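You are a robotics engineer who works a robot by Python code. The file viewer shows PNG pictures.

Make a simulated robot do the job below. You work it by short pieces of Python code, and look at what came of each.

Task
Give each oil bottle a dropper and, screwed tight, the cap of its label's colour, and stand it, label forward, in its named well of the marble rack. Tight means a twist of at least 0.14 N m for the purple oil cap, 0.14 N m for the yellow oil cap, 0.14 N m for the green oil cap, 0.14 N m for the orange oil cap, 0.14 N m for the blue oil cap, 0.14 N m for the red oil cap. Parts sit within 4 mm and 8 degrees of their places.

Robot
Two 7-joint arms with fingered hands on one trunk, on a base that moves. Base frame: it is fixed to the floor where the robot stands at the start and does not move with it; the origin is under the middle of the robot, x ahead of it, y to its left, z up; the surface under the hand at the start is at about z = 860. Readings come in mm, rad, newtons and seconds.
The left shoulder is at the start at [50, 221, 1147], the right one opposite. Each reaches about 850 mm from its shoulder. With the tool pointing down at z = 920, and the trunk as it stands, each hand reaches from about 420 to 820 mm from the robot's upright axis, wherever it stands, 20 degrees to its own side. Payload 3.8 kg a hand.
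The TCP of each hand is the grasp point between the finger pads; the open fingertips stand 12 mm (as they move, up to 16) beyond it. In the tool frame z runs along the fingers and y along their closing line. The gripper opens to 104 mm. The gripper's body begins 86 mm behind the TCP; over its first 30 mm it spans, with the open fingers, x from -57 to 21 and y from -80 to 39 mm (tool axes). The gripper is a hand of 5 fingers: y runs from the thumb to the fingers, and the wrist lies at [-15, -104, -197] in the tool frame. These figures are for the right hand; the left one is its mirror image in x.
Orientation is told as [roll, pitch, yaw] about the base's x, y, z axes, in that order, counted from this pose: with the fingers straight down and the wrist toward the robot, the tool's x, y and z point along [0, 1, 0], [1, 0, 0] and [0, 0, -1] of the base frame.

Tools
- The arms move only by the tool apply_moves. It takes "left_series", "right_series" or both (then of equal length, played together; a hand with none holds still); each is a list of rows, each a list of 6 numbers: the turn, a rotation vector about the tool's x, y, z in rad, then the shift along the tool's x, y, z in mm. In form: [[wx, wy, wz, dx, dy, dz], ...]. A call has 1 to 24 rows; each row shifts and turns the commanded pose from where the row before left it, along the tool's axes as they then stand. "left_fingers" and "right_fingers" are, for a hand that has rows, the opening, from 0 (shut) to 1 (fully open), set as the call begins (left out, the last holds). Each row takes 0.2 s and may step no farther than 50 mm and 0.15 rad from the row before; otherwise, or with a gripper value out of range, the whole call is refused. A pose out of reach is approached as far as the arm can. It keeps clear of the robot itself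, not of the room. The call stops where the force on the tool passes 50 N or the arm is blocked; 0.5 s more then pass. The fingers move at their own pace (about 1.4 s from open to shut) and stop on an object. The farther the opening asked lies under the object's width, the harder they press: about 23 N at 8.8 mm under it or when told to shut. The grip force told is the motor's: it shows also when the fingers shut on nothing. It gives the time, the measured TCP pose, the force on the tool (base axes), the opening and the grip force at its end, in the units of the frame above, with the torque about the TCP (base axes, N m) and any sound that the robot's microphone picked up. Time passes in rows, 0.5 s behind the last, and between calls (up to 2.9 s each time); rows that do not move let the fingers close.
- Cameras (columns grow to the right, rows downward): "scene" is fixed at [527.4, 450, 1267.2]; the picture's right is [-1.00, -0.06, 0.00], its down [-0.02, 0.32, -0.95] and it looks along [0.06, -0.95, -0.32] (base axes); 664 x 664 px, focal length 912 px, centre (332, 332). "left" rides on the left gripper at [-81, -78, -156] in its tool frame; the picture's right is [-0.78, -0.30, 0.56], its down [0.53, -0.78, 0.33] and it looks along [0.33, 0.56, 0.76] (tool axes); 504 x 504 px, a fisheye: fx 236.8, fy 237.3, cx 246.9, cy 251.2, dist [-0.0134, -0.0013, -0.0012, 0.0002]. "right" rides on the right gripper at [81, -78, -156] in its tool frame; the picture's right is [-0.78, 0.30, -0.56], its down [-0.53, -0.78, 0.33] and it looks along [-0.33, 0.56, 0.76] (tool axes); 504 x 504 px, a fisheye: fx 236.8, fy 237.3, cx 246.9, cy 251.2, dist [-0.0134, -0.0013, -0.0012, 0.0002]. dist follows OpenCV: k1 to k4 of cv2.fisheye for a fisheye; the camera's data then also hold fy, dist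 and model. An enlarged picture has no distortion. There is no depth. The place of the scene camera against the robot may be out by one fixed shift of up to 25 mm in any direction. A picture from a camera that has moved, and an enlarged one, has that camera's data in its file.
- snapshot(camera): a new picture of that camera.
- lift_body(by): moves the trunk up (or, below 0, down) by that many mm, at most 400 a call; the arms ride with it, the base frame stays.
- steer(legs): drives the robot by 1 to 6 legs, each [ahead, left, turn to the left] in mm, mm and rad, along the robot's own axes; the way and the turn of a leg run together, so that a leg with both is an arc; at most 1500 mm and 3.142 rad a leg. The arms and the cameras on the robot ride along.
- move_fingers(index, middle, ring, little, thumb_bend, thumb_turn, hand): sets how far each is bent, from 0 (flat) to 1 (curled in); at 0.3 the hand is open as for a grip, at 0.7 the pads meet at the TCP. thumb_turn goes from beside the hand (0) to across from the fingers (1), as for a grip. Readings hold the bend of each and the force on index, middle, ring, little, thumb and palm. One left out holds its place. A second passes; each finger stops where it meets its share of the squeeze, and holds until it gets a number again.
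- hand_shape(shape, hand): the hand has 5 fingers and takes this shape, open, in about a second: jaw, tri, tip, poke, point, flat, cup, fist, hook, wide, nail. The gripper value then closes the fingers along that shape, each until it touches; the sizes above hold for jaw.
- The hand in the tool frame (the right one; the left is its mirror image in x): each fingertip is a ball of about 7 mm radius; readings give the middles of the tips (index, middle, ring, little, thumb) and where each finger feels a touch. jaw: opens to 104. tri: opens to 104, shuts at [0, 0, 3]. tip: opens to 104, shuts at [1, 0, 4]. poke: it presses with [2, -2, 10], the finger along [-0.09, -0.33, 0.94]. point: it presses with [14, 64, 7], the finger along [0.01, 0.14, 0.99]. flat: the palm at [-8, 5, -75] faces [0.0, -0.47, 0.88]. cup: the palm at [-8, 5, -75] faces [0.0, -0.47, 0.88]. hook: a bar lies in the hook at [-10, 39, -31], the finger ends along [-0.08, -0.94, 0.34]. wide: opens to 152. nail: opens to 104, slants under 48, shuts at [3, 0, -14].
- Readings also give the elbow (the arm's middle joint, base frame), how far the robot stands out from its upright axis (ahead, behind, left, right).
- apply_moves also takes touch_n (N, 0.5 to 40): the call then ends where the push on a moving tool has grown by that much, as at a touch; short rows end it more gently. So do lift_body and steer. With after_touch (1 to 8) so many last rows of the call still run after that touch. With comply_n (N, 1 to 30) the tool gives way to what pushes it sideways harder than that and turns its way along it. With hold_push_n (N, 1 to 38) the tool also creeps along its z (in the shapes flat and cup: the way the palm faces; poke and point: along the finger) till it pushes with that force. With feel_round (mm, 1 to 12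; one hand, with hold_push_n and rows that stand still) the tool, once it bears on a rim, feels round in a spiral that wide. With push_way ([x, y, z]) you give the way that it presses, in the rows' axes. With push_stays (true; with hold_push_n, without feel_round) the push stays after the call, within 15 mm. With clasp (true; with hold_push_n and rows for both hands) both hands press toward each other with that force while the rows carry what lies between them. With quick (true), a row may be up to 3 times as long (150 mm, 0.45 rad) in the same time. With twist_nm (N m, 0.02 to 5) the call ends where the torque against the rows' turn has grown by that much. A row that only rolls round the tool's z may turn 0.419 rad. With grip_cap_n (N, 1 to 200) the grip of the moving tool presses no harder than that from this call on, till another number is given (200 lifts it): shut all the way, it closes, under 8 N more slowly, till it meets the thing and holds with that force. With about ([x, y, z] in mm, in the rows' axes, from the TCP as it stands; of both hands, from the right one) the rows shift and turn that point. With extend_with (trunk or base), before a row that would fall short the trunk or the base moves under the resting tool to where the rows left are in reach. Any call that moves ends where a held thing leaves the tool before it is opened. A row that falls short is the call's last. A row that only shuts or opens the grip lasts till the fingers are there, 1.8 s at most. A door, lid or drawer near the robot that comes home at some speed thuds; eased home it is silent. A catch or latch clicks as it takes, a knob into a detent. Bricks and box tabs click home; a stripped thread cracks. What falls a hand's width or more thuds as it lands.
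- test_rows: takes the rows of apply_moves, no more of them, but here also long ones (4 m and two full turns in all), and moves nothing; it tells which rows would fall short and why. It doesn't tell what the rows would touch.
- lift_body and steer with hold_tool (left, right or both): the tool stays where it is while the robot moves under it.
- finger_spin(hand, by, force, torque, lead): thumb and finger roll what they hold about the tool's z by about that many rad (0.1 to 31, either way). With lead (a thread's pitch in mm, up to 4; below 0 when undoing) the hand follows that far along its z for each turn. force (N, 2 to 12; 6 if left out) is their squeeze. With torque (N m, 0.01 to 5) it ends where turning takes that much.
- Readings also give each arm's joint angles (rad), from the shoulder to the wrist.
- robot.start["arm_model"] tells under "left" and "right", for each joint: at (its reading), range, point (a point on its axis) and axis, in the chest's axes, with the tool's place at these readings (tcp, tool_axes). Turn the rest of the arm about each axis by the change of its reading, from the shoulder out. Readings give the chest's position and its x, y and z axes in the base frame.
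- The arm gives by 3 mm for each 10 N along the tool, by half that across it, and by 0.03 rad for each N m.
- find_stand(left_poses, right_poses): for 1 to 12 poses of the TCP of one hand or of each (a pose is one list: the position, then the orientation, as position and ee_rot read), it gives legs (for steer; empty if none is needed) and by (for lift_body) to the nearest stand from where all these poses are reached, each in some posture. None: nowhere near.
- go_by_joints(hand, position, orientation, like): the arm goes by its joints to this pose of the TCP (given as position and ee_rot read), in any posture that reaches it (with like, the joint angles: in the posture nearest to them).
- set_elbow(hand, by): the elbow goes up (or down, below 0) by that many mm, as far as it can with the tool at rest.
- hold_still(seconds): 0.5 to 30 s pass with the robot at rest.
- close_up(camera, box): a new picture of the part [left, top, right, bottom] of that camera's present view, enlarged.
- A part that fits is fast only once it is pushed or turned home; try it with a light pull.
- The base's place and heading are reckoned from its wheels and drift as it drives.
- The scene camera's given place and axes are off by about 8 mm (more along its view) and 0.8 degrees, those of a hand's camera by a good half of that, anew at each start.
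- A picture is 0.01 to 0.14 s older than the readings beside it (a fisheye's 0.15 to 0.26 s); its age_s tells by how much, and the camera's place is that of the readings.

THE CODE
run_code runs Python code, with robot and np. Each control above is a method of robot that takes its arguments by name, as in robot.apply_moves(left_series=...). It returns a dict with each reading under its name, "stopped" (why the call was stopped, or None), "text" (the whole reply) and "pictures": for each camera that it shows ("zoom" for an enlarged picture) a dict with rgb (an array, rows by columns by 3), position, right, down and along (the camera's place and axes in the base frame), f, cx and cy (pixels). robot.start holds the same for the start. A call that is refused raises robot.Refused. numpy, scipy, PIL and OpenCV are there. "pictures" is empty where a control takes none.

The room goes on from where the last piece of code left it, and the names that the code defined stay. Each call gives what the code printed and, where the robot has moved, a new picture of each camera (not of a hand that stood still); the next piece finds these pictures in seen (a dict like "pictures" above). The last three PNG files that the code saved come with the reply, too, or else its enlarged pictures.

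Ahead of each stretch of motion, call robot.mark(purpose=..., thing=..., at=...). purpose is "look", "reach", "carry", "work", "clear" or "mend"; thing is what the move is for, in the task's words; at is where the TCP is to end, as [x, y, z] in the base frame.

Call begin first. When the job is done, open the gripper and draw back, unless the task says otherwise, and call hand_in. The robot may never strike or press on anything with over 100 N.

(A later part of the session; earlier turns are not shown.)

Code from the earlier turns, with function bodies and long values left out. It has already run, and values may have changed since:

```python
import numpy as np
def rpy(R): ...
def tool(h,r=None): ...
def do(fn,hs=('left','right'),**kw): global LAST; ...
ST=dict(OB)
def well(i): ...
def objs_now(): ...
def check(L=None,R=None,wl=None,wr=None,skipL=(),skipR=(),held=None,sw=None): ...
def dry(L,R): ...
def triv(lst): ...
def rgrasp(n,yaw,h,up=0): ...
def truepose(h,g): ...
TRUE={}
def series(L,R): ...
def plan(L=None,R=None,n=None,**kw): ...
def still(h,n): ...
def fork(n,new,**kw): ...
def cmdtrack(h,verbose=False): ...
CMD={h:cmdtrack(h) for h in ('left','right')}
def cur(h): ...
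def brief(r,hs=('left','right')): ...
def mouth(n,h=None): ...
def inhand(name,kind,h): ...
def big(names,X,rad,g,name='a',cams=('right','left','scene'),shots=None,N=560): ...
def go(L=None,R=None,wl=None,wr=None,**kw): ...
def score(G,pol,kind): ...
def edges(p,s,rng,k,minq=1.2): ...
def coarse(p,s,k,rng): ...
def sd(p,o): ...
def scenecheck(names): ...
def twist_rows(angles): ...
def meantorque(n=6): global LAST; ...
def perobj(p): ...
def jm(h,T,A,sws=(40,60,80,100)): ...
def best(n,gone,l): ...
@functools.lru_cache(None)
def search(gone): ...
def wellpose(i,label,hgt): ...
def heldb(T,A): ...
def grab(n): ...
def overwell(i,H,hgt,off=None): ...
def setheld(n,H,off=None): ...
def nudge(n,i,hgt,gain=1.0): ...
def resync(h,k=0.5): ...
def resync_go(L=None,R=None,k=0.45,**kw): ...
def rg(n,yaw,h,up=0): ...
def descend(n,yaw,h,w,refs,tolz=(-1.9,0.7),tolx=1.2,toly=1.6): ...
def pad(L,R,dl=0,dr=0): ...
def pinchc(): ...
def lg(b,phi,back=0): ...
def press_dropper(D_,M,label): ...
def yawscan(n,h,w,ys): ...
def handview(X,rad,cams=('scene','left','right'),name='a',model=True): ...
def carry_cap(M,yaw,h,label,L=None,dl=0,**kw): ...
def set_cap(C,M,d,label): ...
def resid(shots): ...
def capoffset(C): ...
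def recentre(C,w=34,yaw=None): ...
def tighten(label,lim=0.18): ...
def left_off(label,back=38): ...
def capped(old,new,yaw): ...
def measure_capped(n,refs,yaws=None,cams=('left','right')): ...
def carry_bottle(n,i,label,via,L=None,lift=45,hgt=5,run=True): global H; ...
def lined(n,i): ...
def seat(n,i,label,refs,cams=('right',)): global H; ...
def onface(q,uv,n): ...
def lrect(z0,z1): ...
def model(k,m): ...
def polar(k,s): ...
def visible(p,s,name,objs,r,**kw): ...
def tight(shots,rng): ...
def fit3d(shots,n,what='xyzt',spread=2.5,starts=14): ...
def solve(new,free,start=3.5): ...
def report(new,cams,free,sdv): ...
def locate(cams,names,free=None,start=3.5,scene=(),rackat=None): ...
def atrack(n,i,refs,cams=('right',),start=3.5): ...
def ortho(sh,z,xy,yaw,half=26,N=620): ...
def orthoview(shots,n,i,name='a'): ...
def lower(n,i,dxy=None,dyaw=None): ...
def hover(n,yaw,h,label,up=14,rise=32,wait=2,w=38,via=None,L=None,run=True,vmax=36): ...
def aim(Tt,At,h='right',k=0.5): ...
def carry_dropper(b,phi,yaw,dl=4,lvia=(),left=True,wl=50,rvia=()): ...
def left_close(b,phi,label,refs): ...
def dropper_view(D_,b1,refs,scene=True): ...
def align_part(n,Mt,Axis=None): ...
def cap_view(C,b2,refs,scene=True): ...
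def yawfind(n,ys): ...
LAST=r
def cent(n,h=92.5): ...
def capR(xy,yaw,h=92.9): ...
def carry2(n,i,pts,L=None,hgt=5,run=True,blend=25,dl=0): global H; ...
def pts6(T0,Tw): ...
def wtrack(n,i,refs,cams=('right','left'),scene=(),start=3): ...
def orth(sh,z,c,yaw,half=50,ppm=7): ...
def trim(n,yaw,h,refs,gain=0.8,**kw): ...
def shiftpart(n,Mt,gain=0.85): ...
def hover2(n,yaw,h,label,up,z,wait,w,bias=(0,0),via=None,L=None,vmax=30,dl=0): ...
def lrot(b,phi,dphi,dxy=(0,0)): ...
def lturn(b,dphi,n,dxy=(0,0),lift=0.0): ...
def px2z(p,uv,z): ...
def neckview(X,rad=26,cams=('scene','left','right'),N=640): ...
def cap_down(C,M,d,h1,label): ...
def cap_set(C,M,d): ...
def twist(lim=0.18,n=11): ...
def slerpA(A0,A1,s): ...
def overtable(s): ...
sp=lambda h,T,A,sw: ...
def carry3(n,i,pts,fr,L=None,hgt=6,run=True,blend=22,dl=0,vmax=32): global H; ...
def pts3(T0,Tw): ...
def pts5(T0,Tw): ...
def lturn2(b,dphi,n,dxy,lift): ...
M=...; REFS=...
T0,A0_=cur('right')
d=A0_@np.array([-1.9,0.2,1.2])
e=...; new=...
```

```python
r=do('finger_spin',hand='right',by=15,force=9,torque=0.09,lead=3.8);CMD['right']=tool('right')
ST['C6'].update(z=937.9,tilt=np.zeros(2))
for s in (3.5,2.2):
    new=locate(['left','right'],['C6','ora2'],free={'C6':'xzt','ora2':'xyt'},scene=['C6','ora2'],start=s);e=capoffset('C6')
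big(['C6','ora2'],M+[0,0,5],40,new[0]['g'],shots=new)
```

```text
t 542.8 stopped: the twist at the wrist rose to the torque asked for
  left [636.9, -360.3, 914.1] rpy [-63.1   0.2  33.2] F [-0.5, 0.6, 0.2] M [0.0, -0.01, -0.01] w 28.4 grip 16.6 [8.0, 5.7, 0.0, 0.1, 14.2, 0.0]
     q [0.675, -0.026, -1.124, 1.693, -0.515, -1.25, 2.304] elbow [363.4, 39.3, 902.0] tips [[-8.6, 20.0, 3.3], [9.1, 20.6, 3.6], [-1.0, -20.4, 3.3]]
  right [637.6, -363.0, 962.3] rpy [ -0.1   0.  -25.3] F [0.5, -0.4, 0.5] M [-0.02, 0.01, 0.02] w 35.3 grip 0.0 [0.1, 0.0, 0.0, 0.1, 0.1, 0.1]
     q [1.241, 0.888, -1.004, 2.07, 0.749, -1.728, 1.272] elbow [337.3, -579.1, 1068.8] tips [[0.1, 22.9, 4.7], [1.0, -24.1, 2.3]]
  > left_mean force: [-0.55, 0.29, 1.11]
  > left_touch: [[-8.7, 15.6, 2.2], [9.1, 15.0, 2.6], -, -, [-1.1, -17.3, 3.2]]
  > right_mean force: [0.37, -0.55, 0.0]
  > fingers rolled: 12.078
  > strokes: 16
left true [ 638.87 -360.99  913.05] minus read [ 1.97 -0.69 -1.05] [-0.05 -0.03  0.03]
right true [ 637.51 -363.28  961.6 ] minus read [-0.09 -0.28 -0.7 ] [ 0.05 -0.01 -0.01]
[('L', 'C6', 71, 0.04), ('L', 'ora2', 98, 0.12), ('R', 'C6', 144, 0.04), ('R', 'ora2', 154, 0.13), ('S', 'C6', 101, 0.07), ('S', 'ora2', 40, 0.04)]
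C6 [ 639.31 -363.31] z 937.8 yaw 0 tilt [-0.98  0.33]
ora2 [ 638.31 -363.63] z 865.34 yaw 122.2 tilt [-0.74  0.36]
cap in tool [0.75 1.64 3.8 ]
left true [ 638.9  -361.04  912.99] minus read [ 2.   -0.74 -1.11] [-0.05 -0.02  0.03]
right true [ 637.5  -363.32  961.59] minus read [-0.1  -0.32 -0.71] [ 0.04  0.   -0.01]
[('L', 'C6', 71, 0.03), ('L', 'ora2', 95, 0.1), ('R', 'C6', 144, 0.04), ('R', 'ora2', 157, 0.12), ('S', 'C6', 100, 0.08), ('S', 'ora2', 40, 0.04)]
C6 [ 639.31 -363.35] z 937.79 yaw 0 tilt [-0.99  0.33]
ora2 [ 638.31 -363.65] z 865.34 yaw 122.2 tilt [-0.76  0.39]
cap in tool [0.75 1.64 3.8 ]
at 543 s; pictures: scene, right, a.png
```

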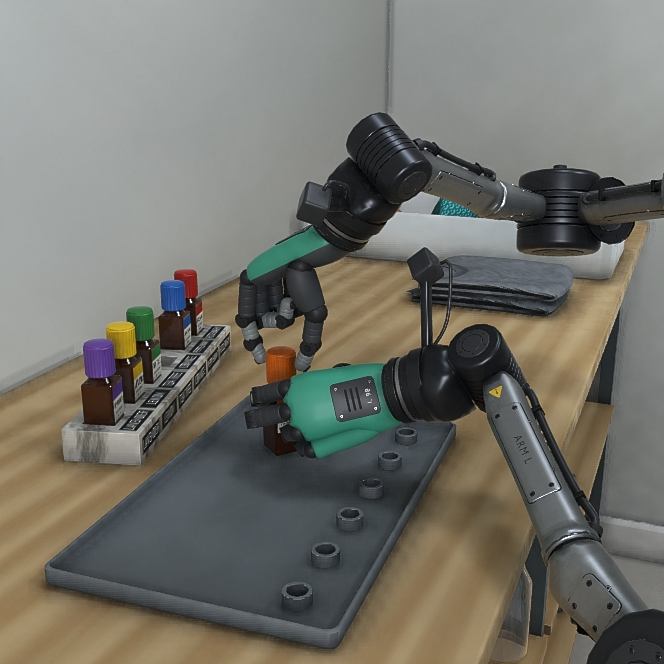

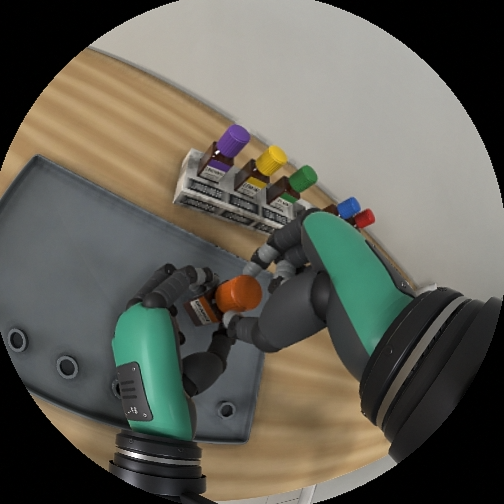

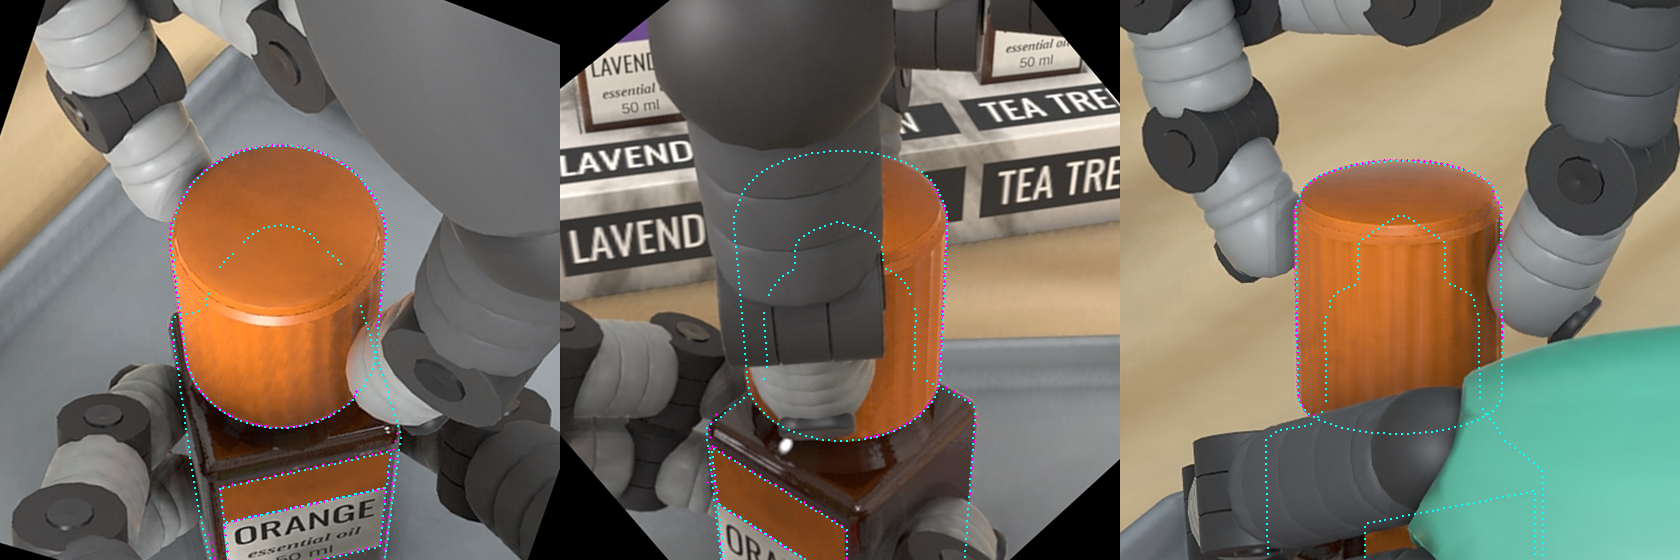

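```python
Tc,Ac=cur('right');Tn=Tc+Ac@np.array([0,0.9,0.0])
r=go(None,[(Tn,Ac)]*3,wr=0,grip_cap_n=24)
new=locate(['left','right'],['C6','ora2'],free={'C6':'xzt','ora2':'xyt'},scene=['C6','ora2']);e=capoffset('C6')
Rt=twist_rows(np.arange(1,13)*0.04);check(None,Rt,wr=24,skipR=['floor','ora2','C6'])
if abs(e[0])<1.5 and dry(None,Rt):
    twist(0.18,12)
    new=locate(['left','right'],['C6','ora2'],free={'C6':'xzt','ora2':'xyt'},scene=['C6','ora2']);e=capoffset('C6')
big(['C6','ora2'],M+[0,0,5],40,new[0]['g'],shots=new)
```

```text
t 544.5 stopped: None
  right [637.7, -363.1, 961.9] rpy [ -0.1   0.  -25.3] F [-1.0, 1.0, -0.2] M [-0.01, 0.07, 0.02] w 22.4 grip 22.7 [21.3, 0.0, 0.1, 0.1, 22.3, 0.1]
     q [1.239, 0.888, -1.004, 2.07, 0.749, -1.726, 1.272] elbow [341.8, -579.1, 1066.8] tips [[-0.6, 17.8, 3.8], [-0.1, -18.2, 2.8]]
  > left_mean force: [0.5, -0.72, 0.55]
  > left_touch: [[-9.3, 16.4, 2.6], [7.4, 15.4, 2.9], -, -, [0.3, -15.9, 2.9]]
  > right_mean force: [-0.71, 0.61, 0.09]
  > right_touch: [[0.4, 15.2, 4.3], -, -, -, [-0.6, -14.0, 2.7]]
    right read-aim [-0.71  0.28 -0.4 ] aim [ 638.41 -363.38  962.3 ]
left true [ 639.38 -361.29  913.24] minus read [ 2.18 -0.59 -0.96] [-0.04 -0.02  0.03]
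right true [ 637.94 -363.25  961.49] minus read [ 0.24 -0.15 -0.41] [ 0.03  0.01 -0.  ]
[('L', 'C6', 105, 0.06), ('L', 'ora2', 97, 0.12), ('R', 'C6', 127, 0.05), ('R', 'ora2', 159, 0.14), ('S', 'C6', 79, 0.06), ('S', 'ora2', 42, 0.04)]
C6 [ 639.58 -363.69] z 937.85 yaw 0 tilt [-0.39  0.15]
ora2 [ 638.75 -363.54] z 865.34 yaw 122.1 tilt [-0.38  0.38]
cap in tool [0.31 1.67 3.64]
right sw 72 clear [(107, 'r5'), (108, 'r5'), (108, 'r5'), (108, 'r5'), (108, 'r5'), (108, 'r5'), (109, 'r5'), (109, 'r5'), (109, 'r5'), (110, 'r5'), (110, 'r5'), (110, 'r5')] 
   joint margin [0.26, 0.23, 0.2, 0.18, 0.15, 0.12, 0.1, 0.07, 0.05, 0.02, -0.0, -0.03]
hand-hand [14, 14, 14, 14, 14, 15, 15, 16, 17, 18, 20, 21]
['every row is in reach']
t 548.2 stopped: stopped in row 11 (right hand): the torque grew by the amount asked; the commanded pose is now the measured one
  right [638.1, -364.2, 962.0] rpy [  0.2  -0.2 -46.6] F [-1.8, -0.9, 1.0] M [-0.02, -0.03, 0.22] w 23.5 grip 22.8 [22.6, 0.0, 0.0, 0.0, 23.9, 0.1]
     q [1.311, 0.766, -1.079, 1.984, 0.698, -1.97, 1.607] elbow [368.9, -555.2, 1068.8] tips [[4.2, 18.3, 4.5], [-1.4, -17.6, 2.3]]
  > left_touch: [[-8.7, 16.8, 3.6], [8.9, 16.3, 3.9], -, -, [1.3, -15.0, 1.8]]
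  > right_touch: [[2.7, 13.7, 4.0], -, -, -, [0.4, -14.4, 2.0]]
  > stopped in row 11 (right hand): the torque grew by the amount asked; the commanded pose is now the measured one
    right read-aim [-0.59 -0.94 -0.3 ] aim [ 638.69 -363.26  962.3 ]
turned 21.31402997886662 left [-0.03, 0.05, -0.22] [2.3, -0.3, 0.5]
right [0.26 0.31] mean M [-0.02 -0.01  0.28] F [-2.  -0.4  1.5]
left [-0.24 -0.29] mean M [ 0.    0.08 -0.27] F [ 1.8   1.6  -0.45]
left true [ 639.06 -360.27  914.3 ] minus read [ 1.66  0.23 -0.6 ] [ 0.03 -0.03  0.04]
right true [ 638.69 -364.87  962.41] minus read [ 0.59 -0.67  0.31] [-0.08  0.01  0.01]
[('L', 'C6', 126, 0.05), ('L', 'ora2', 91, 0.06), ('R', 'C6', 95, 0.06), ('R', 'ora2', 88, 0.18), ('S', 'C6', 67, 0.06), ('S', 'ora2', 43, 0.06)]
C6 [ 640.98 -362.98] z 937.6 yaw 0 tilt [-0.8   0.24]
ora2 [ 640.01 -361.98] z 865.34 yaw 115.1 tilt [0.29 0.33]
cap in tool [2.95 0.18 4.81]
at 549 s; pictures: scene, right, a.png
```

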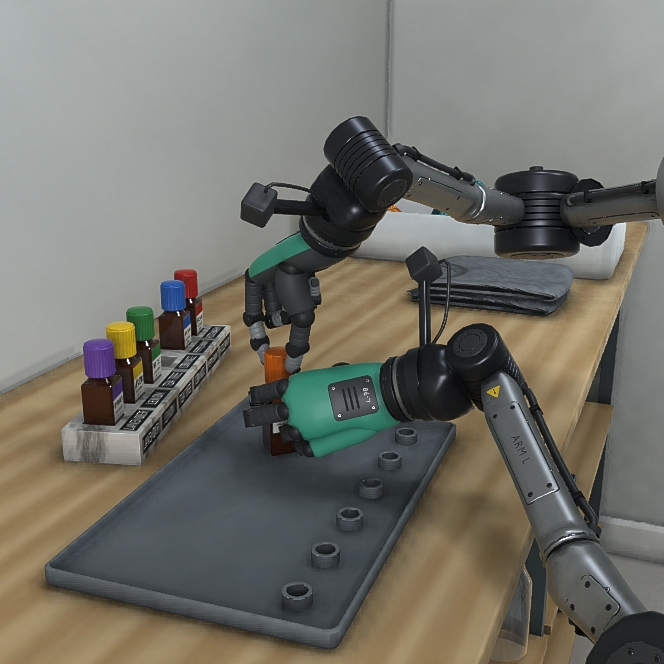

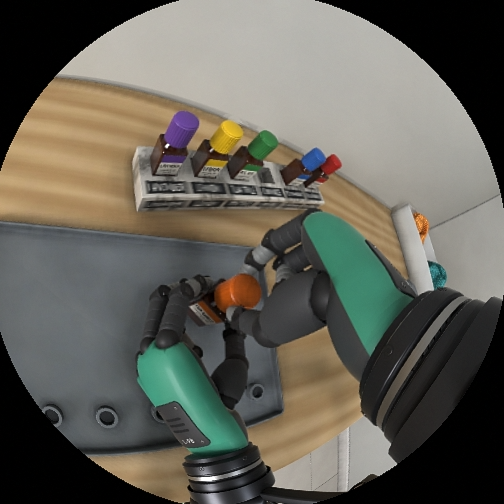

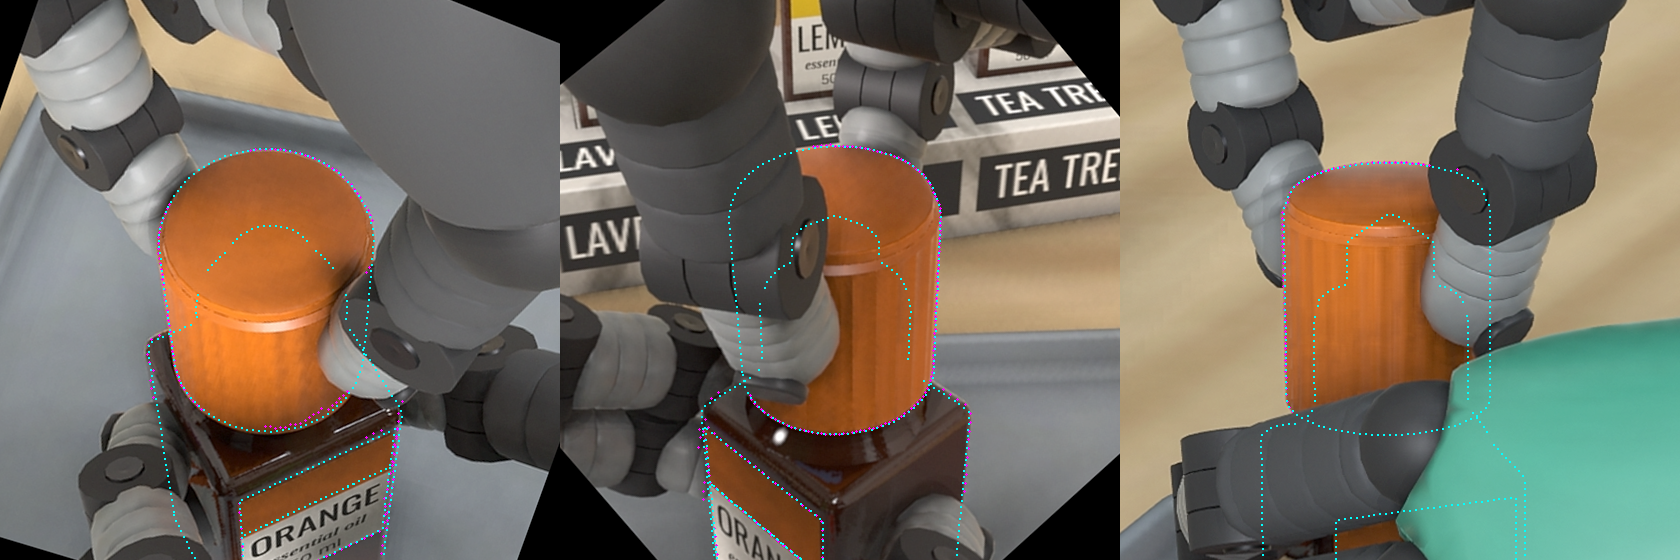

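```python
TL,AL=cur('left');L,_=plan(L=[(TL-AL[:,2]*42+[0,0,5],AL)],vmax=20);L=still('left',2)+L
check(L,None,wl=52,skipL=['floor','ora2','C6'])
if dry(L,None):
    robot.mark(purpose='clear',thing='orange oil bottle (left hand lets go)',at=L[-1][0].round().tolist())
    r=resync_go(L,None,wl=52);capped(['C6','ora2'],'ora3',104)
    new=measure_capped('ora3',['lav3','lemon3']);e=cent('ora3');print(LAST['right_fingertips'][0],LAST['right_fingertips'][4])
```

```text
left sw 36 clear [(36, 'r4'), (36, 'r4'), (38, 'r4'), (40, 'r4'), (42, 'r4'), (43, 'r4'), (43, 'r4')] 
   joint margin [0.38, 0.38, 0.39, 0.41, 0.45, 0.46, 0.46]
hand-hand [17, 17, 18, 19, 20, 21, 21]
['every row is in reach']
t 552.1 stopped: None
  left [617.3, -329.0, 938.1] rpy [-63.    0.2  32.8] F [0.0, 0.5, -0.2] M [-0.01, -0.01, 0.01] w 52.7 grip 0.1 [0.0, 0.0, 0.1, 0.0, 0.0, 0.0]
     q [0.634, 0.054, -1.101, 1.888, -0.489, -1.328, 2.227] elbow [355.7, 64.6, 893.2] tips [[-9.2, 32.8, 3.9], [9.1, 33.2, 4.1], [0.6, -34.3, 2.6]]
  > right_touch: [[2.3, 14.0, 4.1], -, -, -, [1.5, -14.4, 2.8]]
    left read-aim [0.91 0.45 0.35] aim [ 616.39 -329.45  937.75]
left true [ 619.19 -328.51  937.4 ] minus read [ 1.89  0.49 -0.7 ] [-0.02  0.   -0.07]
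right true [ 638.39 -364.2   961.31] minus read [ 0.09 -0.   -0.69] [ 0.15 -0.01  0.06]
[('L', 'ora3', 173, 0.17), ('L', 'lav3', 232, 0.14), ('R', 'ora3', 188, 0.19), ('R', 'lav3', 184, 0.2), ('R', 'lemon3', 194, 0.13), ('S', 'ora3', 148, 0.1)]
ora3 [ 638.57 -361.8 ] z 865.84 yaw 100.6 tilt [0.01 1.44]
left true [ 619.06 -328.5   937.48] minus read [ 1.76  0.5  -0.62] [-0.02  0.01 -0.06]
right true [ 638.41 -364.2   961.28] minus read [ 0.11 -0.   -0.72] [ 0.15 -0.01  0.05]
[('L', 'ora3', 171, 0.16), ('L', 'lav3', 233, 0.15), ('R', 'ora3', 187, 0.21), ('R', 'lav3', 184, 0.2), ('R', 'lemon3', 194, 0.13), ('S', 'ora3', 149, 0.09)]
ora3 [ 638.63 -361.81] z 865.83 yaw 100.6 tilt [-0.   1.4]
[('L', 'ora3', 171, 0.16), ('L', 'lav3', 233, 0.15), ('R', 'ora3', 187, 0.21), ('R', 'lav3', 184, 0.2), ('R', 'lemon3', 194, 0.13), ('S', 'ora3', 149, 0.09)]
cap in tool [ 3.43 -0.07  2.99]
[1.5, 17.5, 4.2] [1.9, -17.7, 2.7]
at 552 s; pictures: scene, left, a.png
```

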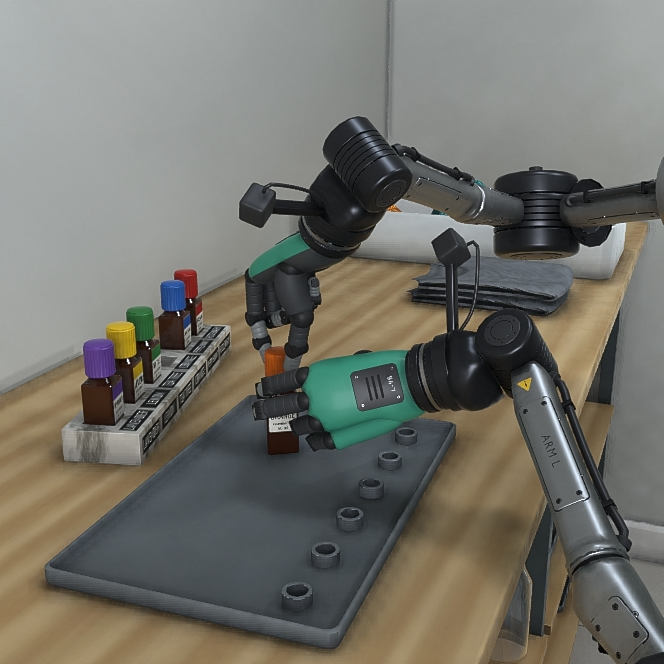

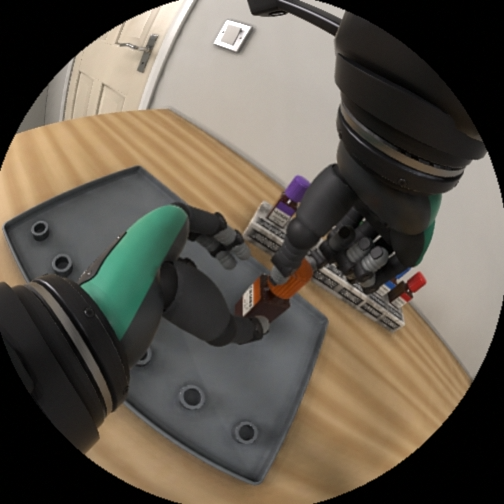

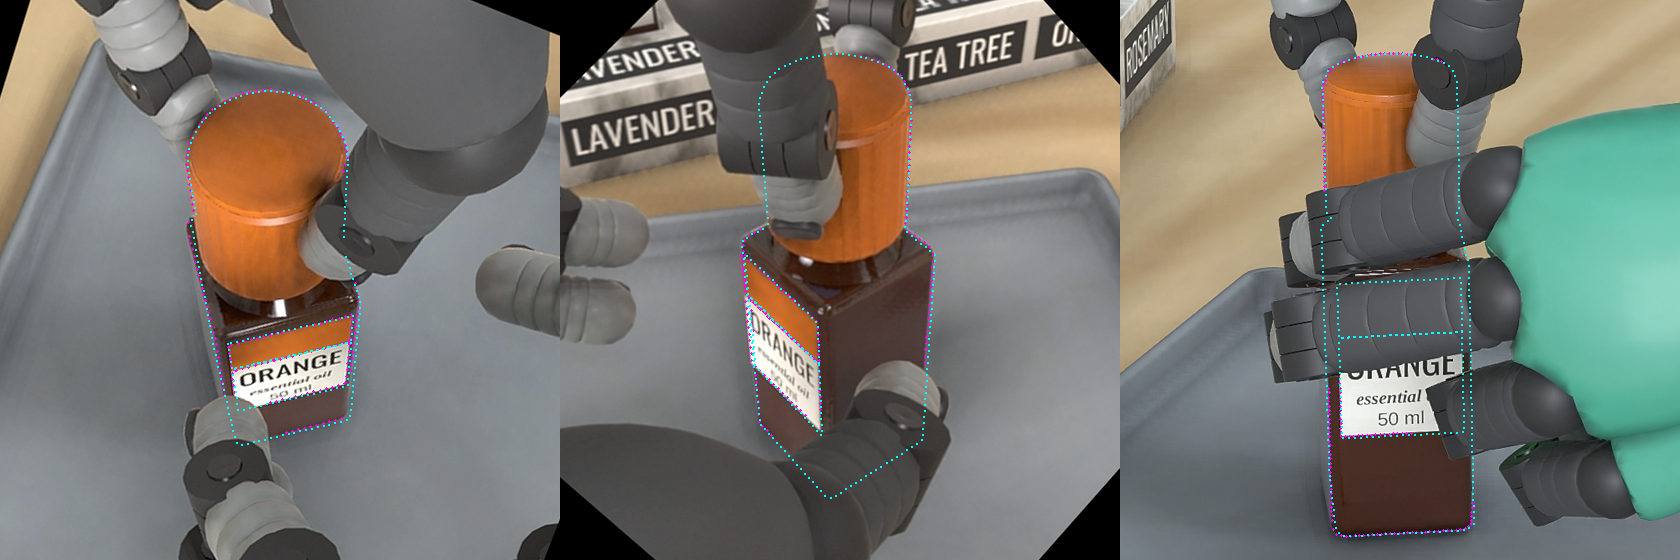

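```python
import inspect
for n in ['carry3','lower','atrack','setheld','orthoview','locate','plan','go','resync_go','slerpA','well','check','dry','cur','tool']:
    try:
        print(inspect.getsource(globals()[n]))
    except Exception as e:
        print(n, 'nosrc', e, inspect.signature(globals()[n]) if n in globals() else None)
print(ST.keys())
print([well(i) for i in range(1,7)])
```

```text
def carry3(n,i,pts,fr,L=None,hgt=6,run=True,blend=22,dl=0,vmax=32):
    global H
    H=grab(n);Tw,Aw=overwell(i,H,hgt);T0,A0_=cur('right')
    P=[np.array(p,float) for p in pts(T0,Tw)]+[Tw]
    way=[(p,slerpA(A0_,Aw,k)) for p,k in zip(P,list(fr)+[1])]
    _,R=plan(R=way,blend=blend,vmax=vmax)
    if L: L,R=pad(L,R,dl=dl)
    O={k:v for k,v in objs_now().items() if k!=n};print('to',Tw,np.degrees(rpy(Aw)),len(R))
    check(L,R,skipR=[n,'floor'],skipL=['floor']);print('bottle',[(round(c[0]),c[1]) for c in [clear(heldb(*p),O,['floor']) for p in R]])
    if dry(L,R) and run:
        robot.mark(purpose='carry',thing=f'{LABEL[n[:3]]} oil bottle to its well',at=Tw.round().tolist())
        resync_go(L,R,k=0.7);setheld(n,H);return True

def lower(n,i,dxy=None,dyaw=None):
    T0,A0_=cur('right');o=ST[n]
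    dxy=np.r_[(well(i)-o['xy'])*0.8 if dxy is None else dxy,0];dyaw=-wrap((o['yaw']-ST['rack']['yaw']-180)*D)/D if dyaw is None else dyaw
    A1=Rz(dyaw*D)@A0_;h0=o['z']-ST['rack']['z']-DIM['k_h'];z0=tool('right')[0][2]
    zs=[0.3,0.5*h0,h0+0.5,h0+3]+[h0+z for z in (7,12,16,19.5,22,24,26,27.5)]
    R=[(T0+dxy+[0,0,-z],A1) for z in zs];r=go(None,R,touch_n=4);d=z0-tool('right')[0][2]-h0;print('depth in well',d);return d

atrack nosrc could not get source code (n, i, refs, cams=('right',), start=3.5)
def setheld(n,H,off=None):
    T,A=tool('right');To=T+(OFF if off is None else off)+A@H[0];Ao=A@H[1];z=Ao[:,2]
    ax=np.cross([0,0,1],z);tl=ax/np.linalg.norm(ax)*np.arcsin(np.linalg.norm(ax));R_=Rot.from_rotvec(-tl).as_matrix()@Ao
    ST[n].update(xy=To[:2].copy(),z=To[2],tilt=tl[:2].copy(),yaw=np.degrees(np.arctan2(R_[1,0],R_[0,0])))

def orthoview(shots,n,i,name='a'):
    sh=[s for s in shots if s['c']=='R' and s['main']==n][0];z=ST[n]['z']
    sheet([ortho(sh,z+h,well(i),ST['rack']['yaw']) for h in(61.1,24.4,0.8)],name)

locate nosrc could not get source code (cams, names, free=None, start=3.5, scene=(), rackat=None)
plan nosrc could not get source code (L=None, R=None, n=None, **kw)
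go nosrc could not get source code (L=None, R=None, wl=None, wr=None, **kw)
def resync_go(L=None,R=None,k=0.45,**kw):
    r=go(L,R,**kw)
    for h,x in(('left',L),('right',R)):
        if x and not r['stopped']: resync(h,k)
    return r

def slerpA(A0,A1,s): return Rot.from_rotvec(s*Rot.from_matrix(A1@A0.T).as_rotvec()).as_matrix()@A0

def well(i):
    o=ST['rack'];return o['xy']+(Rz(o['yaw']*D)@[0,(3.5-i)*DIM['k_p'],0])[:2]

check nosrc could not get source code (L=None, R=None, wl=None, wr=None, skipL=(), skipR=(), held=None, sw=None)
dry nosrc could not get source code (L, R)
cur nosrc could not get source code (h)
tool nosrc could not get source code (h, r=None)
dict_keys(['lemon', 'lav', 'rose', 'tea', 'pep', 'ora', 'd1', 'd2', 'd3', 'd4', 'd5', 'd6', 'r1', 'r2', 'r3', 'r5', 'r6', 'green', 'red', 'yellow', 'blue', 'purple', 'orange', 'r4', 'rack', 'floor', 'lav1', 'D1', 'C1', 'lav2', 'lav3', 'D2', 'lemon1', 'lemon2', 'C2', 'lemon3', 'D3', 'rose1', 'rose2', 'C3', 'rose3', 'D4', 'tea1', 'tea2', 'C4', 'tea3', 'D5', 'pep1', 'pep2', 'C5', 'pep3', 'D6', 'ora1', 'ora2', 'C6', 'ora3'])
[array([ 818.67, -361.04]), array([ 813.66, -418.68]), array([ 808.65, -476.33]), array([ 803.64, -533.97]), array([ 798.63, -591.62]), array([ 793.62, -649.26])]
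at 552 s; pictures: none, as the robot has not moved
```

```python
TL,AL=cur('left');TR,AR=cur('right')
print(TL,np.degrees(rpy(AL)),AL.round(2));print(TR,np.degrees(rpy(AR)))
print(ST['rack'],ST['ora3'],ST['tea3'],ST['pep3'])
print(objs_now().keys())
H=grab('ora3');Tw,Aw=overwell(4,H,7);print(Tw,np.degrees(rpy(Aw)))
def pts4(T0,Tw): return [T0+[6,3,44],np.r_[700,-450,T0[2]+52],np.r_[748,Tw[1]+4,T0[2]+52],Tw+[0,0,20]]
a=AL[:,2];ah=np.r_[a[:2],0]/np.linalg.norm(a[:2])
Lw=[(TL-35*ah+[0,0,12],AL),(TL-95*ah+[0,10,62],AL)]
print(Lw[-1][0])
L,_=plan(L=Lw)
print(len(L))
carry3('ora3',4,pts4,(0.2,0.55,0.92,1),L=L,hgt=7,run=False)
for c in ['scene','left','right']:
    robot.snapshot(camera=c)
from PIL import Image
ims=[robot.snapshot(camera=c)['pictures'][c]['rgb'] for c in ['scene','left','right']]
W=sum(i.shape[1] for i in ims);Hh=max(i.shape[0] for i in ims)
o=np.zeros((Hh,W,3),np.uint8);x=0
for i in ims: o[:i.shape[0],x:x+i.shape[1]]=i;x+=i.shape[1]
Image.fromarray(o).save('all.png')
```

```text
[ 616.8  -329.25  937.91] [-63.06   0.15  33.01] [[-0.25  0.84  0.48]
 [ 0.38  0.54 -0.75]
 [-0.89 -0.   -0.45]]
[ 638.1 -364.2  962. ] [  0.17  -0.23 -46.64]
{'k': 'k', 'xy': array([ 806.15, -505.15]), 'z': np.float64(860.0638827134471), 'yaw': np.float64(-4.968362553828759)} {'k': 'E', 'xy': array([ 638.63, -361.81]), 'z': np.float64(865.8279445678835), 'tilt': array([-0.  ,  0.02]), 'yaw': np.float64(100.59420500004575)} {'k': 'E', 'xy': array([ 808.05, -476.63]), 'z': 870.2, 'tilt': array([0., 0.]), 'yaw': 174.5} {'k': 'E', 'xy': array([ 798.23, -591.32]), 'z': 870.2, 'tilt': array([0., 0.]), 'yaw': 174.7}
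dict_keys(['r1', 'r2', 'r3', 'r5', 'r6', 'r4', 'rack', 'lav3', 'lemon3', 'rose3', 'tea3', 'pep3', 'ora3', 'floor'])
[ 804.07 -537.07  996.17] [ 1.24 -1.08 27.55]
[ 565.15 -239.52  999.91]
6
to [ 804.07 -537.07  996.17] [ 1.24 -1.08 27.55] 14
left sw 34 clear [(33, 'ora3'), (49, 'r3'), (68, 'r3'), (85, 'r3'), (95, 'r3'), (98, 'r2'), (98, 'r2'), (98, 'r2'), (98, 'r2'), (98, 'r2'), (98, 'r2'), (98, 'r2'), (98, 'r2'), (98, 'r2')] 
   joint margin [0.48, 0.47, 0.33, 0.23, 0.18, 0.17, 0.17, 0.17, 0.17, 0.17, 0.17, 0.17, 0.17, 0.17]
right sw 72 clear [(115, 'r5'), (126, 'r5'), (128, 'lemon3'), (113, 'lemon3'), (96, 'lemon3'), (84, 'tea3'), (68, 'tea3'), (58, 'tea3'), (54, 'tea3'), (53, 'tea3'), (47, 'tea3'), (39, 'pep3'), (32, 'pep3'), (31, 'pep3')] 
   joint margin [0.06, 0.09, 0.17, 0.31, 0.46, 0.6, 0.71, 0.79, 0.84, 0.84, 0.82, 0.65, 0.63, 0.64]
hand-hand [31, 49, 79, 121, 158, 178, 201, 222, 247, 275, 297, 296, 291, 290]
bottle [(77, 'r5'), (81, 'r5'), (93, 'r5'), (100, 'rack'), (83, 'rack'), (68, 'rack'), (54, 'rack'), (41, 'rack'), (31, 'rack'), (26, 'rack'), (22, 'pep3'), (20, 'rack'), (10, 'rack'), (7, 'rack')]
['every row is in reach']
at 552 s; pictures: scene, all.png
```

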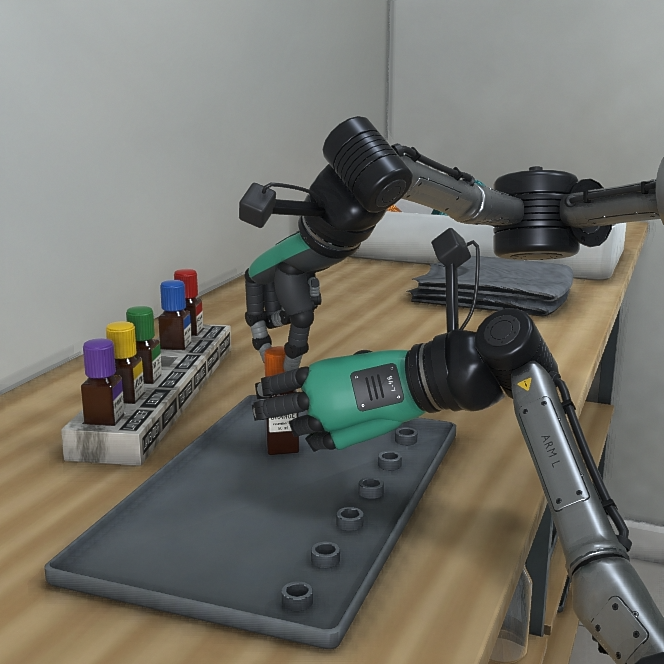

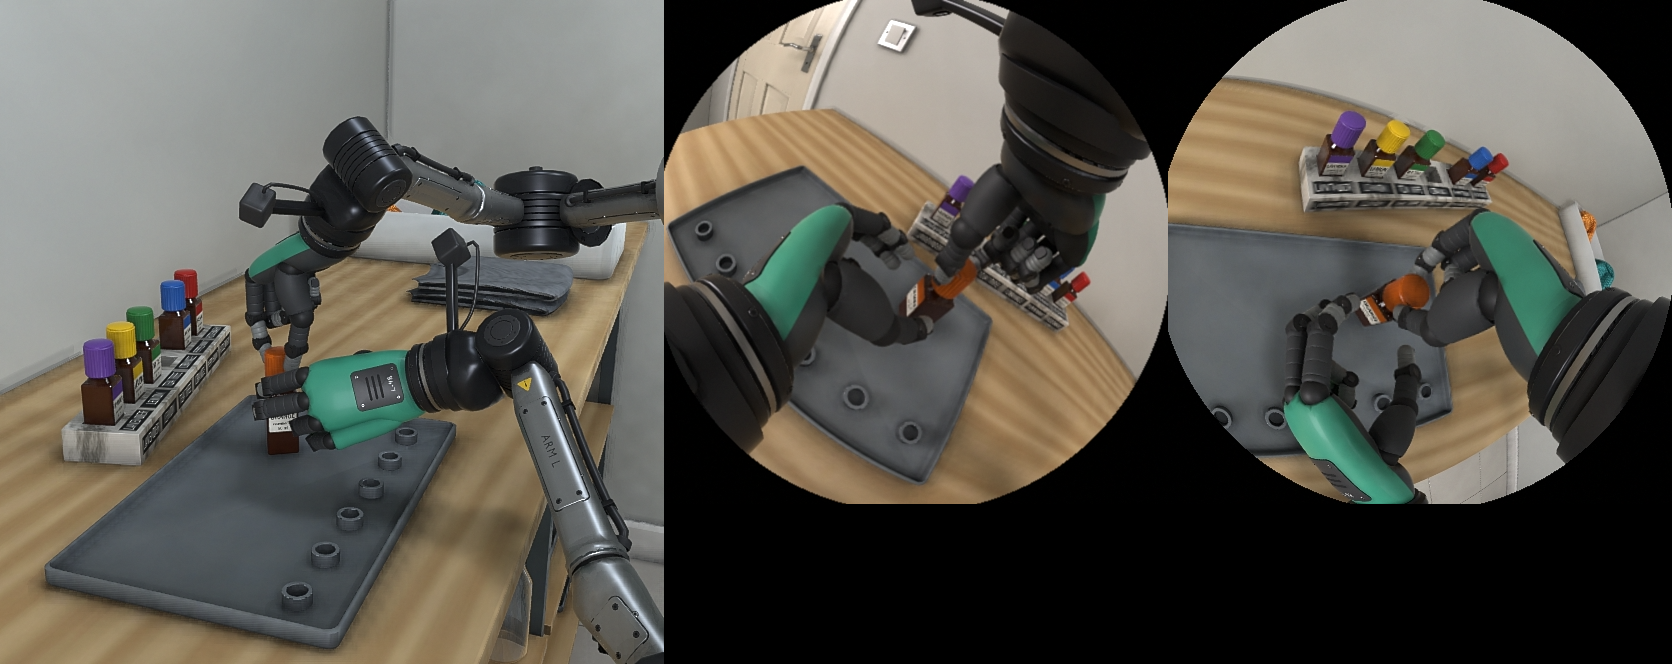

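```python
carry3('ora3',4,pts4,(0.2,0.55,0.92,1),L=L,hgt=7,run=True)
RR=['rack','tea3','lemon3']
locate(['right'],RR,start=4.5,rackat=4)
setheld('ora3',H,TRUE['right'][0]-tool('right')[0])
new=atrack('ora3',4,RR,start=2.5)
orthoview(new,'ora3',4,'b')
print(ST['ora3'],well(4))
```

```text
to [ 804.07 -537.07  996.17] [ 1.24 -1.08 27.55] 14
left sw 34 clear [(33, 'ora3'), (49, 'r3'), (68, 'r3'), (85, 'r3'), (95, 'r3'), (98, 'r2'), (98, 'r2'), (98, 'r2'), (98, 'r2'), (98, 'r2'), (98, 'r2'), (98, 'r2'), (98, 'r2'), (98, 'r2')] 
   joint margin [0.48, 0.47, 0.33, 0.23, 0.18, 0.17, 0.17, 0.17, 0.17, 0.17, 0.17, 0.17, 0.17, 0.17]
right sw 72 clear [(115, 'r5'), (126, 'r5'), (128, 'lemon3'), (113, 'lemon3'), (96, 'lemon3'), (84, 'tea3'), (68, 'tea3'), (58, 'tea3'), (54, 'tea3'), (53, 'tea3'), (47, 'tea3'), (39, 'pep3'), (32, 'pep3'), (31, 'pep3')] 
   joint margin [0.06, 0.09, 0.17, 0.31, 0.46, 0.6, 0.71, 0.79, 0.84, 0.84, 0.82, 0.65, 0.63, 0.64]
hand-hand [31, 49, 79, 121, 158, 178, 201, 222, 247, 275, 297, 296, 291, 290]
bottle [(77, 'r5'), (81, 'r5'), (93, 'r5'), (100, 'rack'), (83, 'rack'), (68, 'rack'), (54, 'rack'), (41, 'rack'), (31, 'rack'), (26, 'rack'), (22, 'pep3'), (20, 'rack'), (10, 'rack'), (7, 'rack')]
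['every row is in reach']
t 555.4 stopped: None
  left [566.2, -241.0, 1002.7] rpy [-63.    0.3  32.8] F [-0.5, 0.1, 0.5] M [-0.01, -0.03, 0.03] w 52.7 grip 0.2 [0.1, 0.0, 0.0, 0.0, 0.0, 0.0]
     q [0.576, 0.25, -1.033, 2.344, -0.403, -1.546, 2.093] elbow [345.7, 124.0, 891.8] tips [[-9.2, 32.8, 3.9], [9.1, 33.2, 4.1], [0.6, -34.3, 2.6]]
  right [805.2, -537.6, 995.8] rpy [ 1.2 -1.  27.5] F [-0.4, 0.9, -1.0] M [0.0, 0.0, 0.0] w 21.9 grip 23.2 [21.9, 0.0, 0.0, 0.0, 21.8, 0.0]
     q [1.545, 0.634, -0.852, 0.686, 1.396, -1.302, -0.635] elbow [405.2, -530.5, 1124.6] tips [[1.5, 17.5, 4.2], [3.6, -17.9, 2.8]]
  > right_touch: [[2.0, 14.4, 4.3], -, -, -, [3.0, -13.7, 3.5]]
    left read-aim [ 1.05 -1.48  2.79] aim [ 565.15 -239.52  999.91]
    right read-aim [ 1.13 -0.53 -0.37] aim [ 804.07 -537.07  996.17]
right true [ 804.94 -536.91  996.62] minus read [-0.26  0.69  0.82] [ 0.08  0.13 -0.14]
[('R', 'rack', 236, 0.45), ('R', 'tea3', 169, 0.37), ('R', 'lemon3', 165, 0.2)]
right true [ 805.36 -536.94  996.86] minus read [0.16 0.66 1.06] [ 0.14  0.39 -0.05]
[('R', 'ora3', 203, 0.34), ('R', 'rack', 233, 0.32), ('R', 'rack', 233, 0.32), ('R', 'tea3', 170, 0.41), ('R', 'lemon3', 164, 0.2), ('S', 'ora3', 194, 0.17)]
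ora3 [ 802.77 -534.41] z 898.25 yaw 174.9 tilt [-0.2   1.24]
== ora3 off well [-0.87 -0.44] foot over top 4.99 yaw err -0.12 tilt [-0.2   1.24]
{'k': 'E', 'xy': array([ 802.77, -534.41]), 'z': np.float64(898.2466494755654), 'tilt': array([-0.  ,  0.02]), 'yaw': np.float64(174.9070100066831)} [ 803.64 -533.97]
at 556 s; pictures: scene, right, left, a.png, b.png
```

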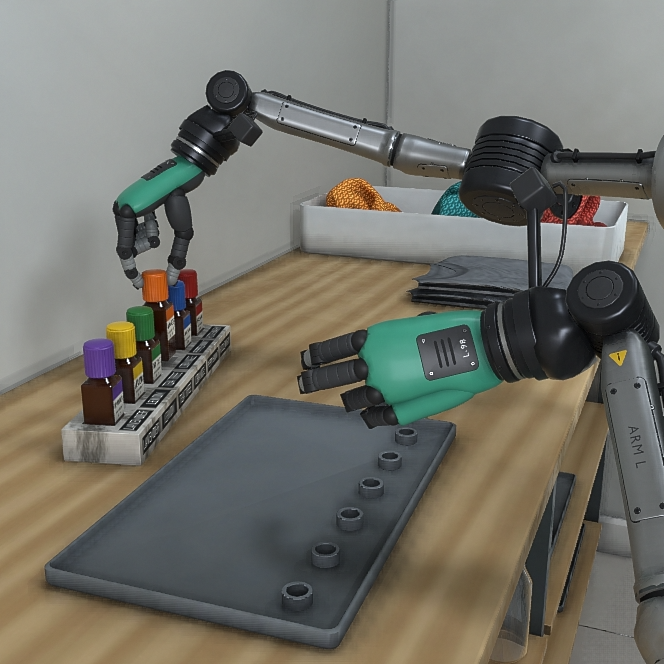

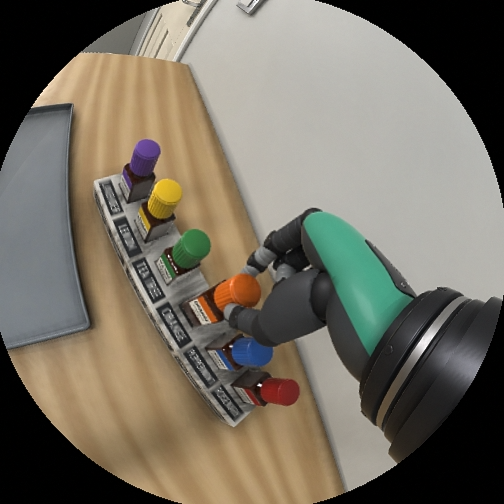

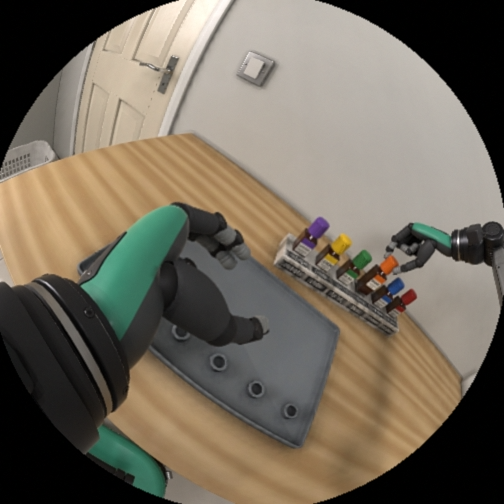

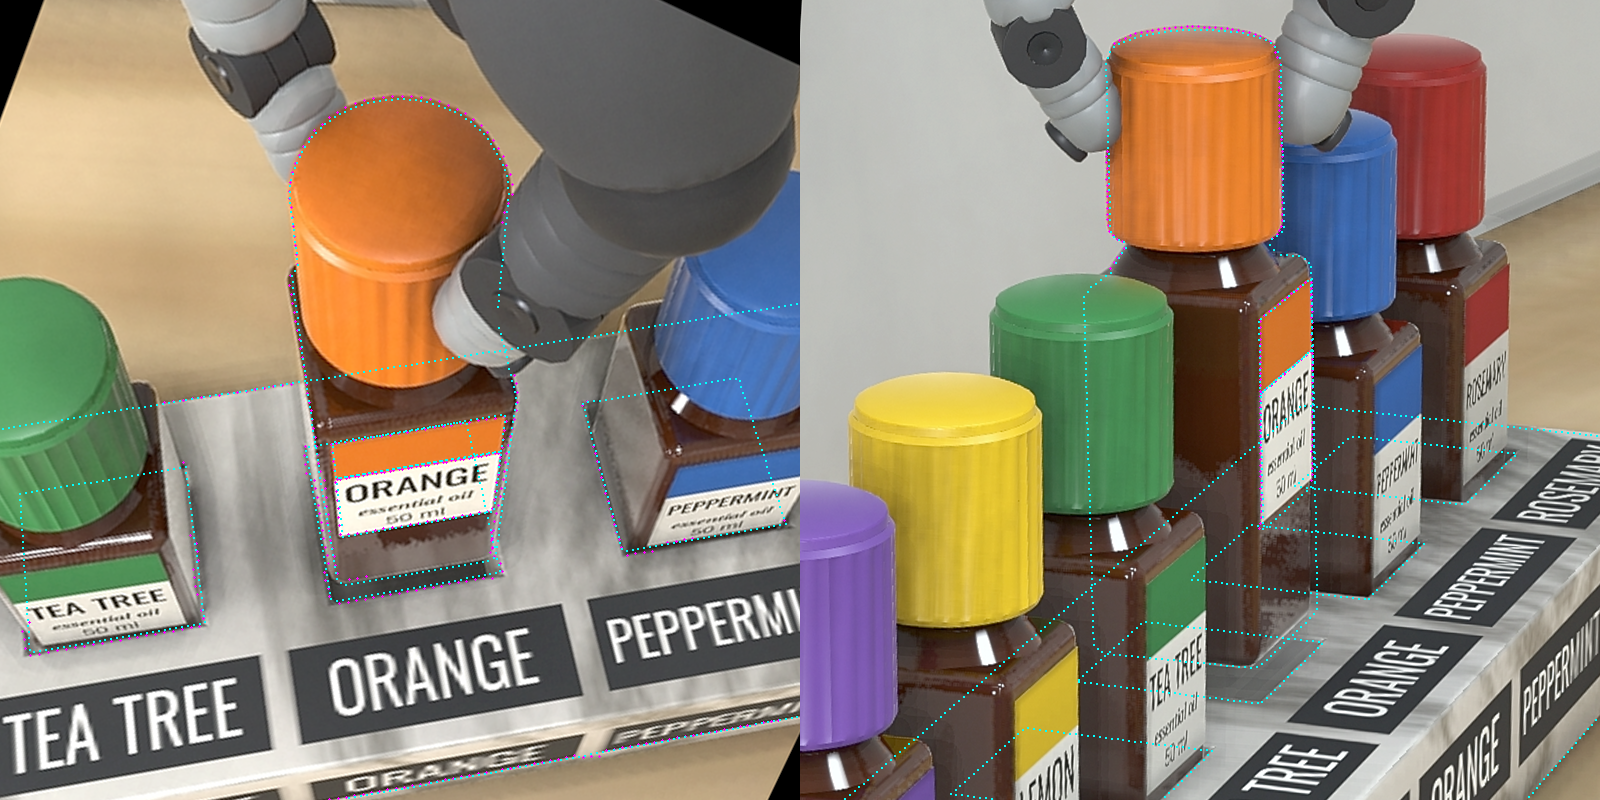

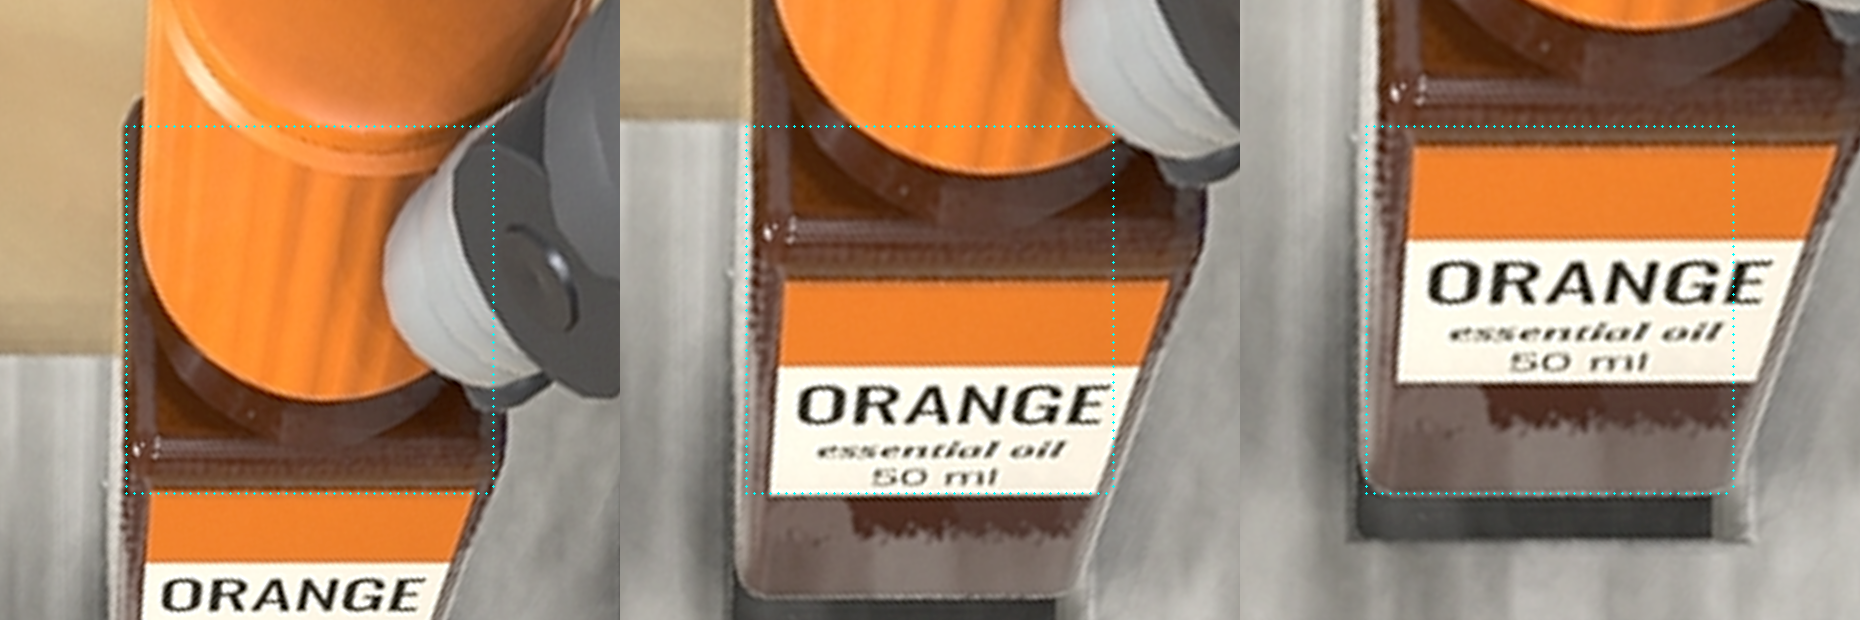

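```python
H=grab('ora3');off=TRUE['right'][0]-tool('right')[0]
robot.mark(purpose='carry',thing='orange oil bottle into its well',at=(tool('right')[0]+[0,0,-28]).round().tolist())
d=lower('ora3',4,np.array([0.2,0.3]),0.1)
setheld('ora3',H,off)
new=atrack('ora3',4,RR,start=2.5)
```

```text
t 559.1 stopped: stopped in row 12 (right hand): the force on the tool changed by as much as was asked; the commanded pose now lies on the row's line, as far along as the tool got
  right [804.2, -537.0, 967.8] rpy [ 1.3 -1.  27.4] F [-0.7, 0.2, 1.4] M [-0.01, -0.03, -0.03] w 21.9 grip 22.9 [21.9, 0.1, 0.0, 0.1, 22.3, 0.0]
     q [1.484, 0.639, -0.84, 0.703, 1.396, -1.258, -0.646] elbow [400.5, -527.6, 1106.8] tips [[1.5, 17.5, 4.2], [2.7, -19.1, 2.2]]
  > right_touch: [[1.6, 14.0, 4.3], -, -, -, [2.1, -14.3, 2.7]]
  > stopped in row 12 (right hand): the force on the tool changed by as much as was asked; the commanded pose now lies on the row's line, as far along as the tool got
    right read-aim [-0.86  0.14 -0.12] aim [ 805.06 -537.14  967.92]
depth in well 23.005364874139808
right true [ 805.17 -537.87  968.78] minus read [ 0.97 -0.87  0.98] [ 0.08  0.26 -0.14]
[('R', 'ora3', 171, 0.24), ('R', 'rack', 224, 0.35), ('R', 'rack', 224, 0.36), ('R', 'tea3', 163, 0.39), ('R', 'lemon3', 168, 0.32), ('S', 'ora3', 171, 0.16)]
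ora3 [ 802.87 -534.01] z 870.04 yaw 175.0 tilt [0.02 1.25]
== ora3 off well [-0.77 -0.03] foot over top -23.21 yaw err 0.01 tilt [0.02 1.25]
at 559 s; pictures: scene, right, a.png
```

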